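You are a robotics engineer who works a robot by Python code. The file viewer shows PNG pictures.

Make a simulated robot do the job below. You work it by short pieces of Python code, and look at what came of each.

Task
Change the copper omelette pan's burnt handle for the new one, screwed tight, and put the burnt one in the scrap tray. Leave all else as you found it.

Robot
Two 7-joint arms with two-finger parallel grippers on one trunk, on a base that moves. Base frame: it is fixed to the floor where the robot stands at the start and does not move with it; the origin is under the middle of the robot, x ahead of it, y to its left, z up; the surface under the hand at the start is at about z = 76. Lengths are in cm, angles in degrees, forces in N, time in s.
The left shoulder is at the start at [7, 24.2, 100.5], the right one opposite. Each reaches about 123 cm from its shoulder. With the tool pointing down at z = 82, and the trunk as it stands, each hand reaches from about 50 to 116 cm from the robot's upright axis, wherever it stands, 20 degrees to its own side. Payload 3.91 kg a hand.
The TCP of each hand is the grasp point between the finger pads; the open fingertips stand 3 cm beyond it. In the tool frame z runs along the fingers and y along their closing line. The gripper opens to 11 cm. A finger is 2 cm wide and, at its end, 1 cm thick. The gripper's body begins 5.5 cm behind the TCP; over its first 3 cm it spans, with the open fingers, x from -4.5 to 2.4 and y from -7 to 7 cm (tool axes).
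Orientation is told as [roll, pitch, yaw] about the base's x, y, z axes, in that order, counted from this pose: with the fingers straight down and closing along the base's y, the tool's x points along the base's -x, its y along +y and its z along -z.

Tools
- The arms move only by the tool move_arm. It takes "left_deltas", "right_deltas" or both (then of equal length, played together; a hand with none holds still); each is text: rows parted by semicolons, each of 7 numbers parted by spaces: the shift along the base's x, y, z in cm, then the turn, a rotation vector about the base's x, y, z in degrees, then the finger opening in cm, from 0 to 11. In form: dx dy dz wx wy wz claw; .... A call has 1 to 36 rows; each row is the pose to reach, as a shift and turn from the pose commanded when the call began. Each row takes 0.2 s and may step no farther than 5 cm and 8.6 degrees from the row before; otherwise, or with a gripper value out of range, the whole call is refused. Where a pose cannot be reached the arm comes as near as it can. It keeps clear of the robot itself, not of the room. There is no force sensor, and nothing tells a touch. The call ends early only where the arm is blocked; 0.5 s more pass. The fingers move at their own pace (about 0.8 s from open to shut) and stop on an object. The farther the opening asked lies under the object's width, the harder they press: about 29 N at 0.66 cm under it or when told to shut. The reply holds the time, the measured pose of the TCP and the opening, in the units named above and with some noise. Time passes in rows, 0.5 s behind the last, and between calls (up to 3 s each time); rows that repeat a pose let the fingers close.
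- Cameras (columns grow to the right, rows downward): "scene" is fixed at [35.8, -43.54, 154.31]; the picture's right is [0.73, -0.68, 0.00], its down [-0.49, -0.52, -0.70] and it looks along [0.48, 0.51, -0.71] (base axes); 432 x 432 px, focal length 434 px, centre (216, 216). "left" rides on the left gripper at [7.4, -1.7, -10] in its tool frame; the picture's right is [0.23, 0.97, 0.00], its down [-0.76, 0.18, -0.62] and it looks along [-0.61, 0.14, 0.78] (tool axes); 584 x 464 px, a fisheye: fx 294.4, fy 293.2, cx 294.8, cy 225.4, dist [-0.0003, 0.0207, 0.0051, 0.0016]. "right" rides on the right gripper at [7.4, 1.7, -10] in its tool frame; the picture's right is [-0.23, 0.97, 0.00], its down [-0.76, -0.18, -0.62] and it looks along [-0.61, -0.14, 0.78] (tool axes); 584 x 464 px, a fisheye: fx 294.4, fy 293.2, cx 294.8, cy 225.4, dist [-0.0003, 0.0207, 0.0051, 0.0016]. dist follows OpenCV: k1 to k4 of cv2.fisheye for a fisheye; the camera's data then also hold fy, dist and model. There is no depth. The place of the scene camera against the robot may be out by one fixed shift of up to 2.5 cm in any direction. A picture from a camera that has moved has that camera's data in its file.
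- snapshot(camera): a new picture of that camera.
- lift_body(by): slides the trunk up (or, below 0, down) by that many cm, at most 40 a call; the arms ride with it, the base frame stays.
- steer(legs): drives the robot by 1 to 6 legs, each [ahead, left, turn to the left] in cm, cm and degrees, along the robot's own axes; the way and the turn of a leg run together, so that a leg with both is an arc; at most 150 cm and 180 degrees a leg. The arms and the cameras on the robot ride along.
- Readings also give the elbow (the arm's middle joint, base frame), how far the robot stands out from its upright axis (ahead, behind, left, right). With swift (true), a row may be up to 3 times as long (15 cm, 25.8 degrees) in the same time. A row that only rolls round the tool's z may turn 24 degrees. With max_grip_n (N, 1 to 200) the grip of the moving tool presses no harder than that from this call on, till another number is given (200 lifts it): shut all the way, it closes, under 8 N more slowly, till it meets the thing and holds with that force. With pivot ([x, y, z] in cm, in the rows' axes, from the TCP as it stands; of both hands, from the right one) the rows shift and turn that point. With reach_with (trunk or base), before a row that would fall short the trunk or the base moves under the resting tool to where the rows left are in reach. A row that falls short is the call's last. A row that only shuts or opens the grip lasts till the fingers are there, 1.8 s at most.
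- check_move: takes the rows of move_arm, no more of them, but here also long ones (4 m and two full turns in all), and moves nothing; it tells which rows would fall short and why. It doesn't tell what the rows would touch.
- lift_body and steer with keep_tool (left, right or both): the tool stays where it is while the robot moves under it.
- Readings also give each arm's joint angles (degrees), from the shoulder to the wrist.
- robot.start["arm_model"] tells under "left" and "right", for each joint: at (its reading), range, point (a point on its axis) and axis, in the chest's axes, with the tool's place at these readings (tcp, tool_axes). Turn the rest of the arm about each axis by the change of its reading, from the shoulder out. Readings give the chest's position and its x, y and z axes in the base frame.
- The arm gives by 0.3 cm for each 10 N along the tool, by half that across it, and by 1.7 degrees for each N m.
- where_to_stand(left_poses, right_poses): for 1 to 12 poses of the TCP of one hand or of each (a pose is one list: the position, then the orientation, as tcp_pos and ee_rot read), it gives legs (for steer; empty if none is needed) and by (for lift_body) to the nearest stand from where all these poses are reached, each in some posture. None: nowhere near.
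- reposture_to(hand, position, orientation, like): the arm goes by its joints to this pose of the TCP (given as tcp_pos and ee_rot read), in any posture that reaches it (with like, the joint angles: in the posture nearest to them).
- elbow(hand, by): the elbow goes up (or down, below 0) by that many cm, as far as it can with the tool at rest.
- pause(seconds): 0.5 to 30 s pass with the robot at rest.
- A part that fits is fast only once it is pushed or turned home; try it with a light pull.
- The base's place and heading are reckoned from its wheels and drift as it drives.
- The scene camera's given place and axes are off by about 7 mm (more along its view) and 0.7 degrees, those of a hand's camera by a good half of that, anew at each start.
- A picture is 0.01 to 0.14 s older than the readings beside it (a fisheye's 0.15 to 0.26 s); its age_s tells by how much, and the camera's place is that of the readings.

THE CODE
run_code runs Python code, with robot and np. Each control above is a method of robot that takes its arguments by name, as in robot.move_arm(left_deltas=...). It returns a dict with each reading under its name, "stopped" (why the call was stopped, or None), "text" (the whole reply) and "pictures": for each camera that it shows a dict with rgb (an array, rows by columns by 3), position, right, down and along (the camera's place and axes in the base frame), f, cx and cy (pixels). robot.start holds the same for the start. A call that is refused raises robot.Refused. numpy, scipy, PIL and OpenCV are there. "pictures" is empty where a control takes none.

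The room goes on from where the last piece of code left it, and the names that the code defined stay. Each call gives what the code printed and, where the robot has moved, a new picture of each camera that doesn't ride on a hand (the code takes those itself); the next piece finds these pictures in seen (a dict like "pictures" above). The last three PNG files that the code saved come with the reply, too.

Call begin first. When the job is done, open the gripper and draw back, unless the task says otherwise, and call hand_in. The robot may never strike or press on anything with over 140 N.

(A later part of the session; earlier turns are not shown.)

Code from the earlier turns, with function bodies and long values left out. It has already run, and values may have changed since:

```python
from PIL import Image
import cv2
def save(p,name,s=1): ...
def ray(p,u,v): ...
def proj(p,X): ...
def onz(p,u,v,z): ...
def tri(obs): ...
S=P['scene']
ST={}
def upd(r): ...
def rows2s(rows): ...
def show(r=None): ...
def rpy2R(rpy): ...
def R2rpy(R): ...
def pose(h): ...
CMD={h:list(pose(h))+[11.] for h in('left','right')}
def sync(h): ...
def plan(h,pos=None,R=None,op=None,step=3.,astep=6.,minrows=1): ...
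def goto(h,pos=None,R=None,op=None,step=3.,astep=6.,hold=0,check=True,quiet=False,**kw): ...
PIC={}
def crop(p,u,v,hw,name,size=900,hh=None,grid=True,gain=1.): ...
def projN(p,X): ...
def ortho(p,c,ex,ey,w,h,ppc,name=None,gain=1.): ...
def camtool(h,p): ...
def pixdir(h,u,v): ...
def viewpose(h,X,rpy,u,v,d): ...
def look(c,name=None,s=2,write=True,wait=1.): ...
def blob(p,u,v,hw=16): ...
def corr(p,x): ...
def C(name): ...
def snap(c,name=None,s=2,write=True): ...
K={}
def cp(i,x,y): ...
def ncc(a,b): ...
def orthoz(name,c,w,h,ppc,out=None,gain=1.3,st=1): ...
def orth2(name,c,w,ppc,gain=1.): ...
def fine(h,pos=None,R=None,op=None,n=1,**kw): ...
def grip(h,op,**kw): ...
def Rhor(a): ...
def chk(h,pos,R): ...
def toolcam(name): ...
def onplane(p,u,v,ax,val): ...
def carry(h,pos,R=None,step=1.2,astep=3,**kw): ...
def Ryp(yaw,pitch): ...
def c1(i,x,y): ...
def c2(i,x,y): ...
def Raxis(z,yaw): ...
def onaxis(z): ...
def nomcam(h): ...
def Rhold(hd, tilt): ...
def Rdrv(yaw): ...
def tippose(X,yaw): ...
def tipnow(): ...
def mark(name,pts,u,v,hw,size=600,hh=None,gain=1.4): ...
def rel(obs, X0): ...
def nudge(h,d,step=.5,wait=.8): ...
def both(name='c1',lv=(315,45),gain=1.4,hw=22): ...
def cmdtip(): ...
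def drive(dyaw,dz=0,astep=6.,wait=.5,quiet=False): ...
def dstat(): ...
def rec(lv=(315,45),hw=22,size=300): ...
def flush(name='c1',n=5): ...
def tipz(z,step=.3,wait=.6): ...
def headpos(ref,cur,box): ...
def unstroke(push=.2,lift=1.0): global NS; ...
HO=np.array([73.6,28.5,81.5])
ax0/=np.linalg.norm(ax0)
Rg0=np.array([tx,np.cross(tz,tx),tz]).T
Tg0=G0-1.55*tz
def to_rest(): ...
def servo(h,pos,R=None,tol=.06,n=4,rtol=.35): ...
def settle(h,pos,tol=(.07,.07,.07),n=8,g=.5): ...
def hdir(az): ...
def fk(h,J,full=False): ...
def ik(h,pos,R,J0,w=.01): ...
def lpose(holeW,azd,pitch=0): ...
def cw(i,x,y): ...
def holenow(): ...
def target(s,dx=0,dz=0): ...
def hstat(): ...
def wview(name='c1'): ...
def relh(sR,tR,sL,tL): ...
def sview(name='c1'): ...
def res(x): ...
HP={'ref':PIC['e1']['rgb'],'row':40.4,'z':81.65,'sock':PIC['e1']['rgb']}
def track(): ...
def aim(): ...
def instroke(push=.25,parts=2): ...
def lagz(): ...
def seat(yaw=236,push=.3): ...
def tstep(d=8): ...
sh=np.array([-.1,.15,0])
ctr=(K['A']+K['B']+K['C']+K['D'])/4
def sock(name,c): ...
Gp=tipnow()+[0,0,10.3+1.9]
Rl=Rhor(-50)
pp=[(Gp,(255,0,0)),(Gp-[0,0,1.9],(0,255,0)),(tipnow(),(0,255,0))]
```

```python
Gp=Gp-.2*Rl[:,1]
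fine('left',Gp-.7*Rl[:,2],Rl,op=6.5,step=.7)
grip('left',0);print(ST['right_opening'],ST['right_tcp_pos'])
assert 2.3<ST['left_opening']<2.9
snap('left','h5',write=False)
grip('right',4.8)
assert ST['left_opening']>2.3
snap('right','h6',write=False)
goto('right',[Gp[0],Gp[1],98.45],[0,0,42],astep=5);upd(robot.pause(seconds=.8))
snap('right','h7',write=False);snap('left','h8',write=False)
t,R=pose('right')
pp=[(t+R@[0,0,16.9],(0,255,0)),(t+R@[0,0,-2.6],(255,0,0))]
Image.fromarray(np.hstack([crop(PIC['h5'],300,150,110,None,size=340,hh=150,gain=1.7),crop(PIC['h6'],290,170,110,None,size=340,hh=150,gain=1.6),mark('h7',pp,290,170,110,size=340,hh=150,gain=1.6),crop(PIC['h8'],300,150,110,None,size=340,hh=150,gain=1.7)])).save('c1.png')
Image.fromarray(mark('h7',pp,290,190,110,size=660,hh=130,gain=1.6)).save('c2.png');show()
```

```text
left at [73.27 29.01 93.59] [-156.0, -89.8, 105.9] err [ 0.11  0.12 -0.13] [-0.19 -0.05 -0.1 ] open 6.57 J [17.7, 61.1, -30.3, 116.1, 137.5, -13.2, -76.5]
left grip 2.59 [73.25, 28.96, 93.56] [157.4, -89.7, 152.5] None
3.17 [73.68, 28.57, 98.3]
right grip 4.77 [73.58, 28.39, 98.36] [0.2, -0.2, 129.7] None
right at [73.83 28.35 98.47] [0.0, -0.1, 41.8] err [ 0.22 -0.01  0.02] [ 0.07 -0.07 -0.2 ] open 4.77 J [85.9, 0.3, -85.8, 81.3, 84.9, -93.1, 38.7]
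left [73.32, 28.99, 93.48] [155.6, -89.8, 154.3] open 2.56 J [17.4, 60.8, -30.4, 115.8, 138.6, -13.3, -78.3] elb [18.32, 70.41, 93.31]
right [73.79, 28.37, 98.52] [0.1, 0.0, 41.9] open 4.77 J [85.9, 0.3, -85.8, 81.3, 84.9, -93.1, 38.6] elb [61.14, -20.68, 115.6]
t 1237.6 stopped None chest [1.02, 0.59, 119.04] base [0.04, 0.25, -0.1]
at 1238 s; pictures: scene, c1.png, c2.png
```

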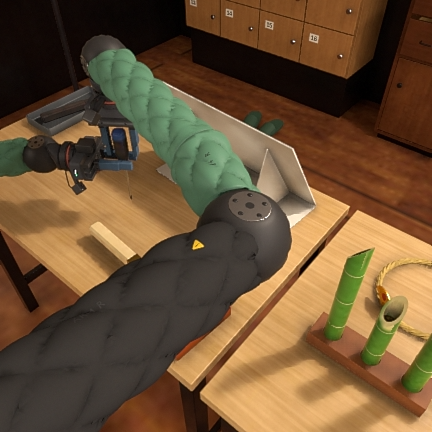

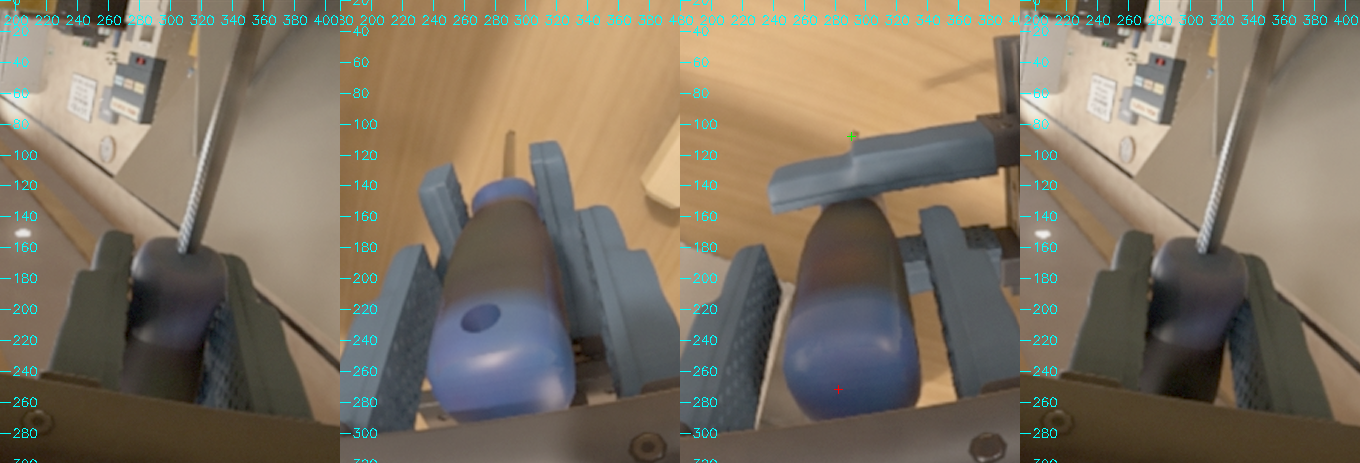

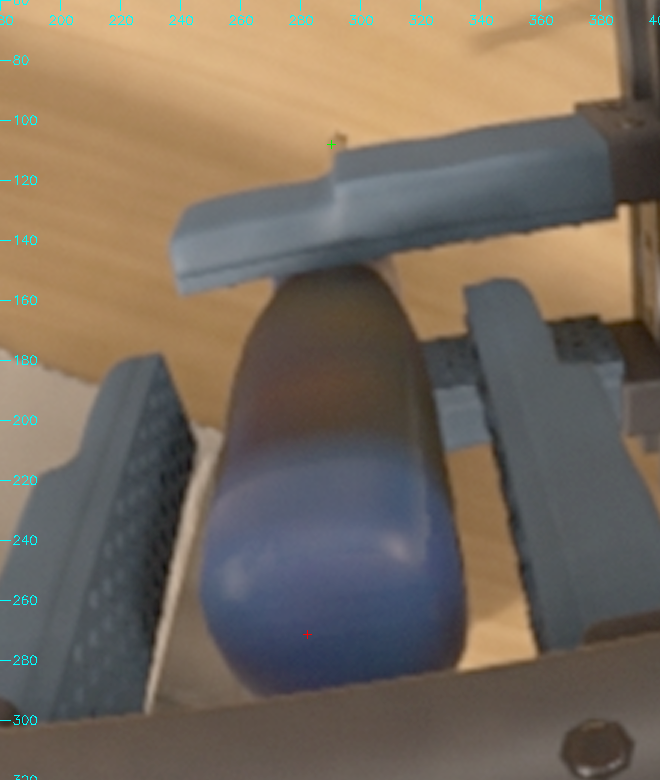

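```python
t,R=pose('right')
nudge('right',R@np.array([.12,.23,0]))
grip('right',0)
assert 2.8<ST['right_opening']<3.15
grip('left',6.2)
snap('right','h7',write=False)
t,R=pose('right');Gn=t+R@[.1,0,1.2]+[0,0,0];print(Gn,Gp)
fine('left',np.r_[Gn[:2],Gp[2]+3.35]-1.55*Rl[:,2],Rl,op=6.2,step=.6)
snap('left','h8',write=False);snap('right','h9',write=False)
Image.fromarray(np.hstack([crop(PIC['h7'],290,170,110,None,size=340,hh=150,gain=1.6),crop(PIC['h9'],290,170,110,None,size=340,hh=150,gain=1.6),crop(PIC['h8'],300,160,110,None,size=340,hh=150,gain=1.7),crop(PIC['hl0'],300,160,110,None,size=340,hh=150,gain=1.7)])).save('c1.png');show()
```

```text
right grip 2.94 [73.49, 28.36, 98.48] [0.1, 0.1, 41.9] None
left grip 6.19 [73.35, 28.9, 93.65] [169.1, -89.6, 140.9] None
[73.38 28.35 97.28] [73.61 28.36 93.72]
left at [72.37 29.5  96.83] [-25.4, -89.7, -24.2] err [-0.01 -0.04 -0.24] [0.12 0.27 0.4 ] open 6.19 J [19.8, 64.7, -31.6, 118.5, 138.1, -11.1, -73.7]
left [72.37, 29.5, 96.83] [-25.4, -89.7, -24.2] open 6.19 J [19.8, 64.7, -31.6, 118.5, 138.1, -11.1, -73.7] elb [18.39, 72.13, 96.98]
right [73.46, 28.42, 98.48] [0.1, 0.2, 42.0] open 2.94 J [85.9, 0.2, -85.7, 81.5, 85.0, -93.3, 38.9] elb [61.32, -20.81, 115.47]
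t 1245.6 stopped None chest [1.01, 0.6, 119.04] base [0.04, 0.25, -0.1]
at 1246 s; pictures: scene, c1.png
```

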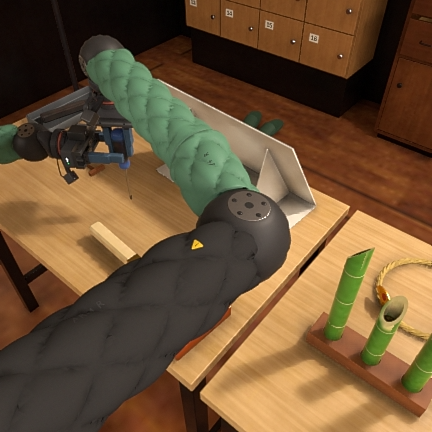

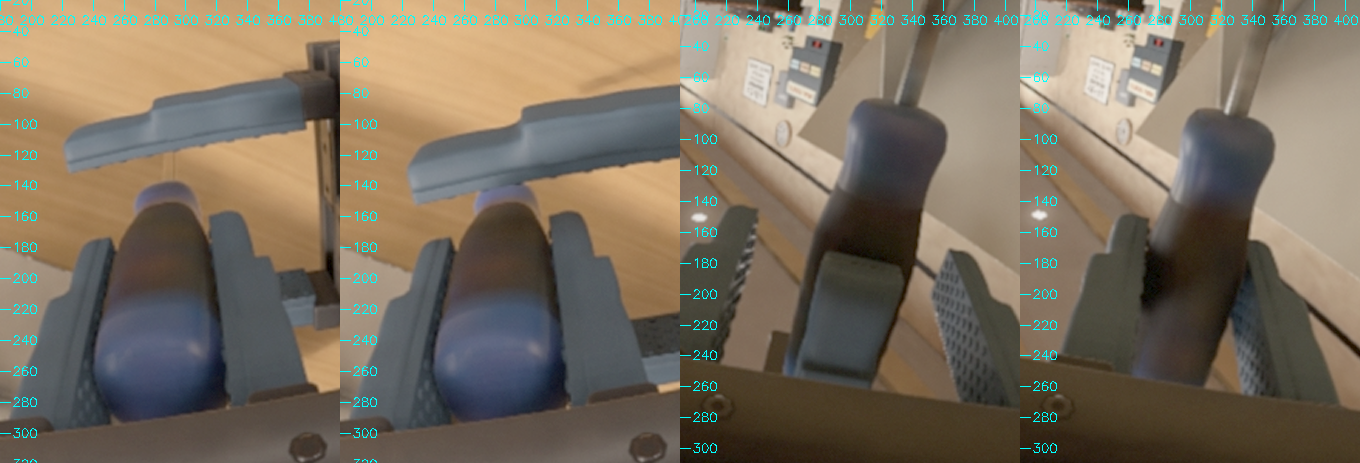

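```python
nudge('left',.2*Rl[:,1])
grip('left',0);print(ST['right_opening'],ST['right_tcp_pos'])
assert 2.9<ST['left_opening']<3.3
grip('right',4.2);print(ST['left_opening'])
goto('right',CMD['right'][0]+[0,0,9.5],step=1,quiet=True)
look('left','hl1',write=False);snap('right','hr2',write=False)
goto('right',[62,0,112],[0,0,20],op=11,quiet=True)
Image.fromarray(np.hstack([crop(PIC[n],300,160,110,None,size=440,hh=150,gain=1.7) for n in('hl1','hl0','hr2')])).save('c1.png');show()
```

```text
left grip 3.17 [72.68, 29.79, 96.91] [5.7, -89.6, -55.1] None
2.94 [73.45, 28.42, 98.49]
right grip 4.21 [73.44, 28.38, 98.51] [0.0, 0.0, 41.9] None
3.17
left [72.65, 29.7, 96.89] [30.4, -89.8, -80.0] open 3.17 J [19.3, 64.4, -31.1, 117.9, 139.3, -11.7, -75.4] elb [18.38, 71.92, 96.69]
right [62.3, 0.05, 111.91] [0.0, 0.4, 20.1] open 10.99 J [93.9, 31.3, -80.1, 117.1, 98.3, -98.9, 66.8] elb [55.04, -49.19, 123.28]
t 1256.3 stopped None chest [0.93, 0.31, 119.25] base [0.04, 0.25, -0.1]
at 1256 s; pictures: scene, c1.png
```

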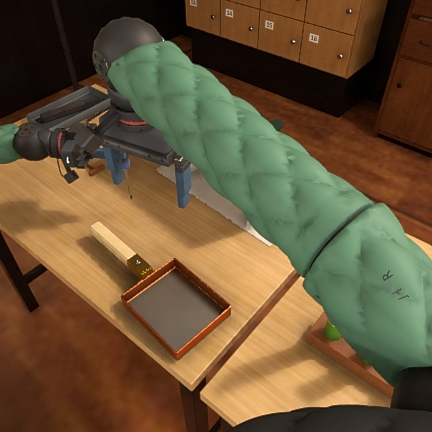

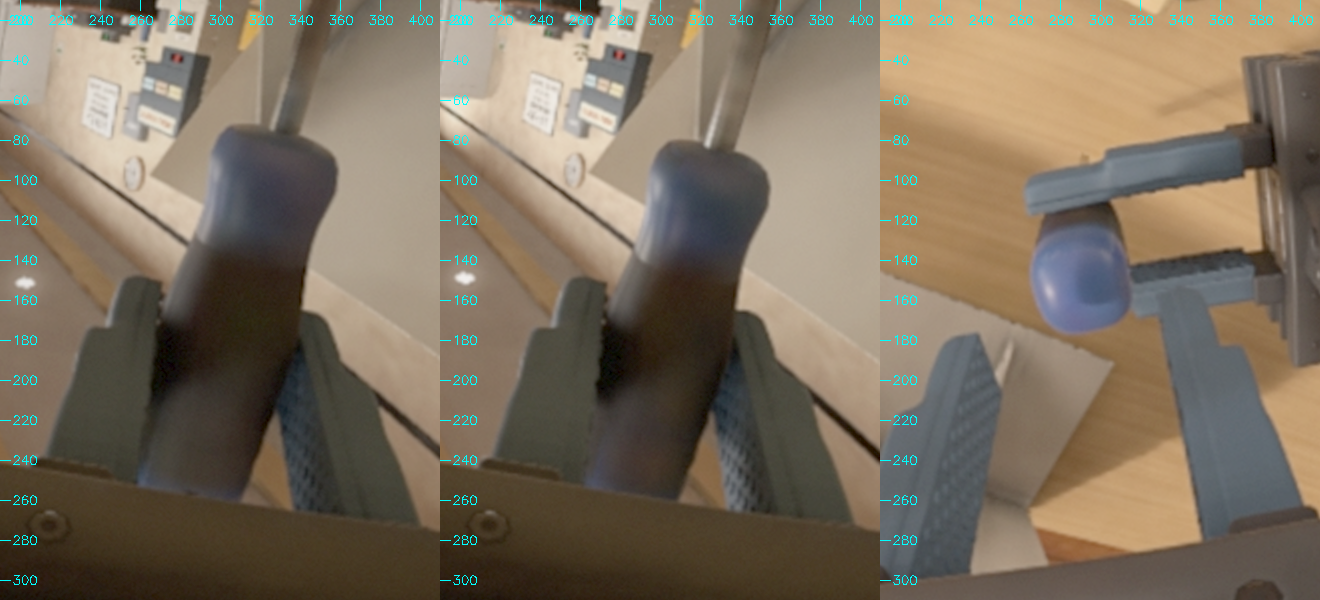

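```python
sync('left')
to_rest()
Tf=Tg0+.3*ax0;Tf[2]=79.05
fine('left',Tf+[0,0,1.2],Rg0,step=.8)
for dz in (.6,.3,.1,-.05):
    goto('left',Tf+[0,0,dz],step=.3,quiet=True);upd(robot.pause(seconds=.6));print(CMD['left'][0],ST['left_tcp_pos'],ST['left_ee_rot'],ST['left_opening'])
    if ST['left_tcp_pos'][2]<79.08 or ST['left_tcp_pos'][2]-CMD['left'][0][2]>.22: break
grip('left',3.7);upd(robot.pause(seconds=1));grip('left',5.8)
goto('left',Tf+[0,0,10],step=1.5,quiet=True)
t,R=PIC['b2']['tcp']
goto('left',t,R,op=11,quiet=True)
look('left','fin1',write=False)
Image.fromarray(np.vstack([crop(PIC[n],340,130,245,None,size=1200,hh=110,gain=1.4) for n in('b2','fin1')])).save('c1.png')
```

```text
left at [94.53 64.14 80.23] [0.3, -2.0, 99.5] err [ 0.01 -0.   -0.02] [-0.34  0.25 -0.03] open 3.16 J [77.4, 48.0, -91.0, 50.8, 87.9, -76.8, 102.9]
[94.52 64.14 79.65] [94.61, 64.09, 79.71] [0.3, -2.0, 99.5] 3.16
[94.52 64.14 79.35] [94.67, 63.99, 79.45] [0.3, -1.9, 99.5] 3.16
[94.52 64.14 79.15] [94.73, 64.02, 79.05] [0.3, -1.9, 99.5] 3.16
left grip 3.75 [94.74, 63.95, 79.27] [0.4, -2.0, 99.5] None
left grip 5.85 [94.7, 63.97, 79.26] [0.1, -2.2, 99.5] None
at 1296 s; pictures: scene, c1.png
```

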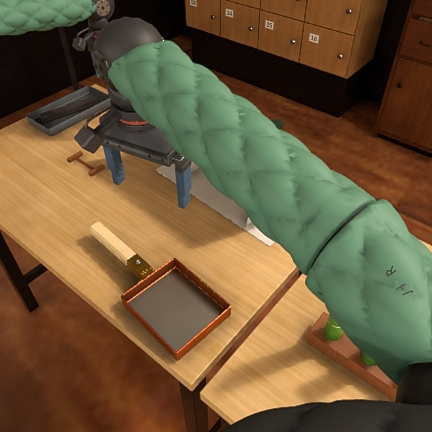

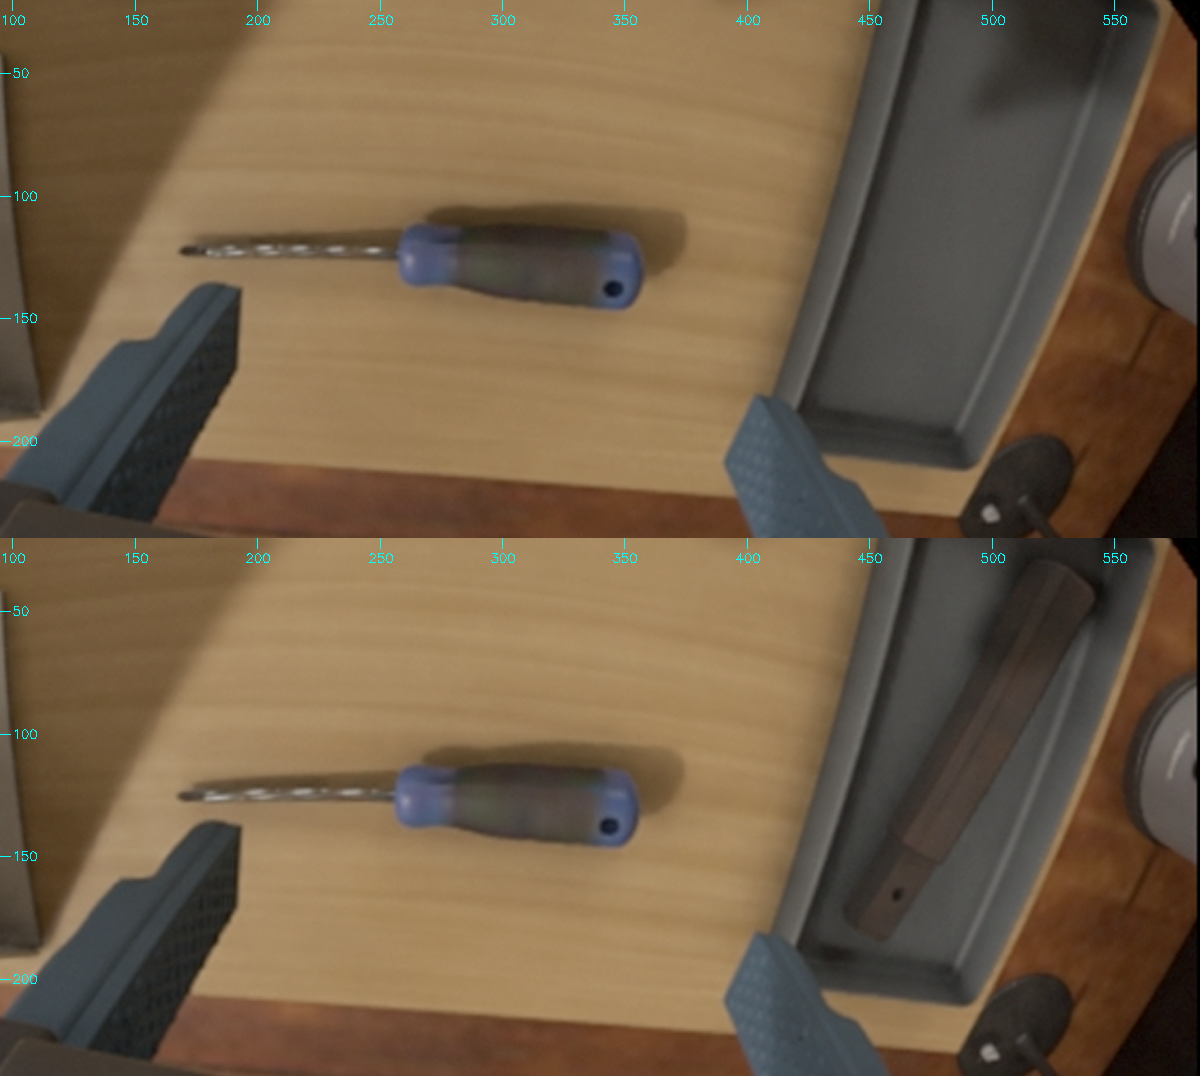

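```python
goto('left',[72,45,112],[0,0,0],quiet=True)
goto('right',[66,-15,125],[0,0,0],quiet=True)
goto('right',[82,-36,124],[0,0,0],quiet=True)
p=look('scene','finS',write=False);show()
Image.fromarray(np.hstack([cv2.resize(S['rgb'],None,fx=1.7,fy=1.7,interpolation=cv2.INTER_CUBIC),cv2.resize(p['rgb'],None,fx=1.7,fy=1.7,interpolation=cv2.INTER_CUBIC)])).save('c1.png')
snap('right','finR',s=1.5)
```

```text
left [72.19, 44.94, 112.01] [0.1, 0.1, -0.1] open 11.01 J [96.3, 68.0, -85.8, 106.7, 94.8, -98.7, 39.1] elb [30.48, 73.1, 123.93]
right [82.13, -35.97, 123.87] [-0.2, 0.2, -0.1] open 10.99 J [103.8, 51.9, -85.3, 91.1, 98.8, -105.2, 40.7] elb [42.15, -64.85, 130.03]
t 1304.6 stopped None chest [1.11, 0.11, 121.03] base [0.04, 0.25, -0.1]
at 1305 s; pictures: scene, c1.png, finR.png
```

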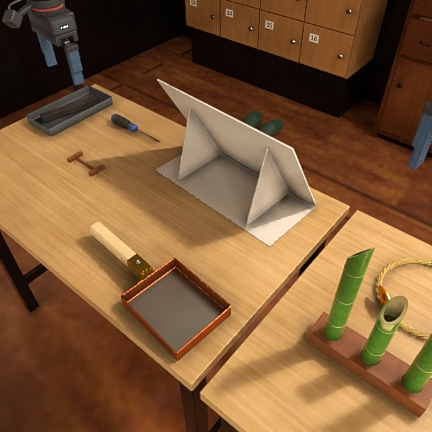

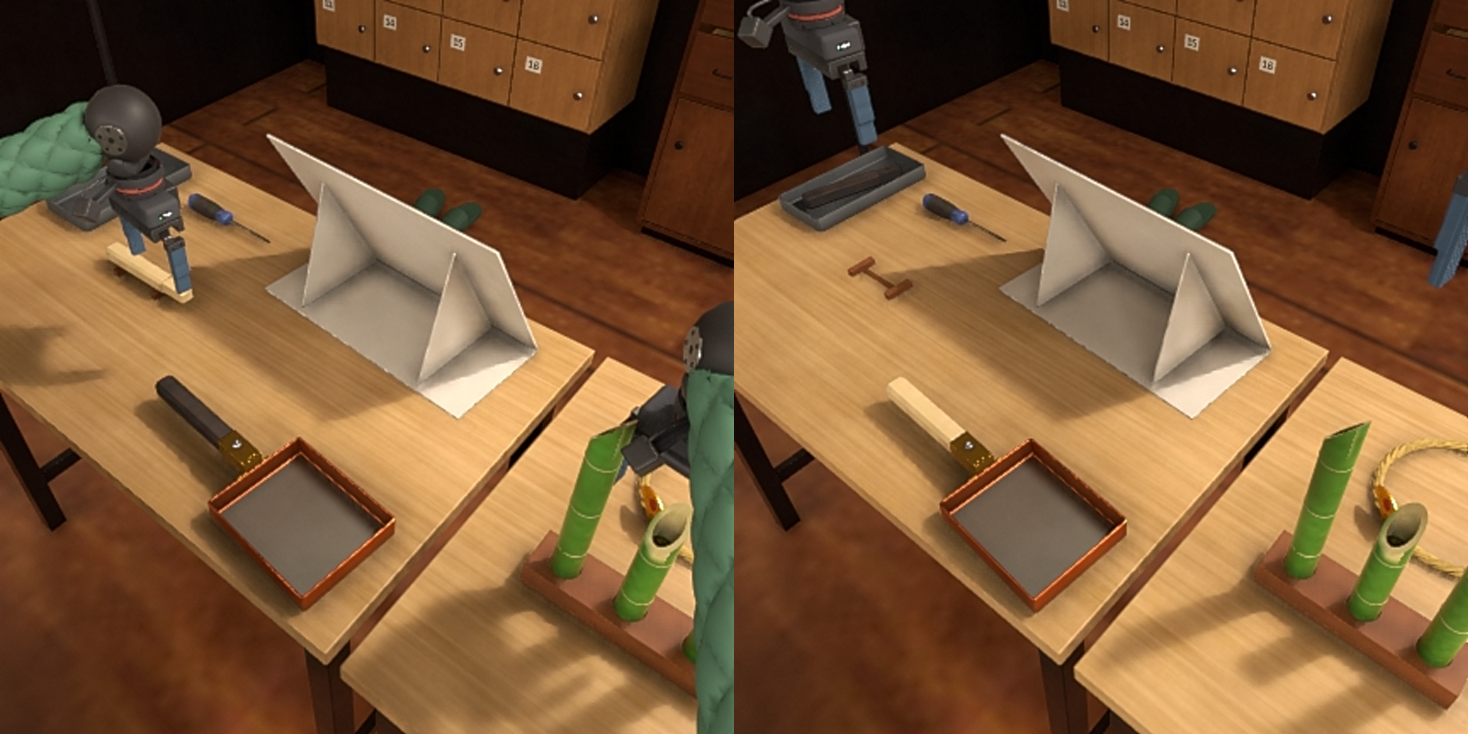

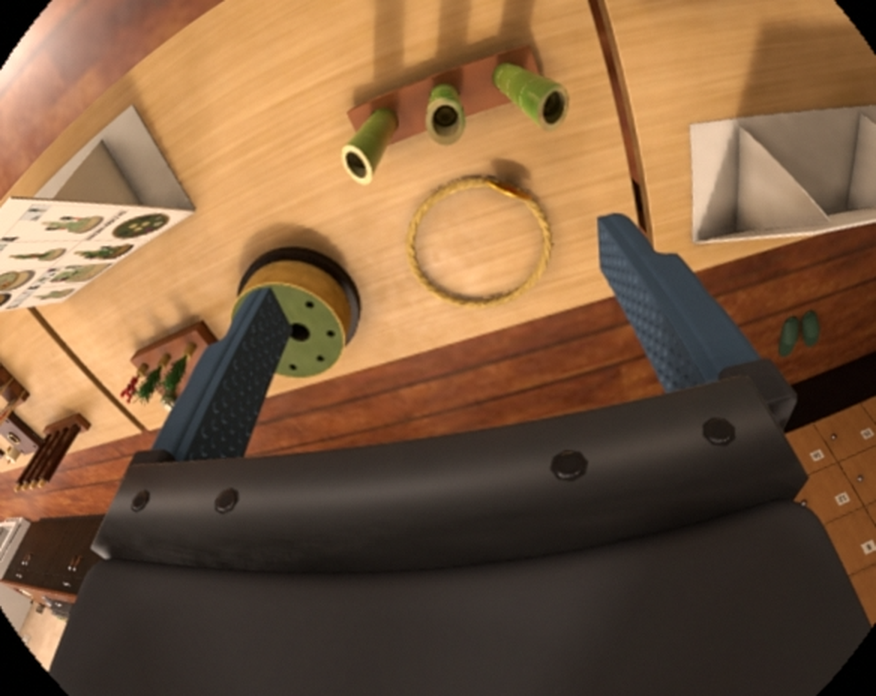

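Request:
hand_in()

```text
Handed in.
```

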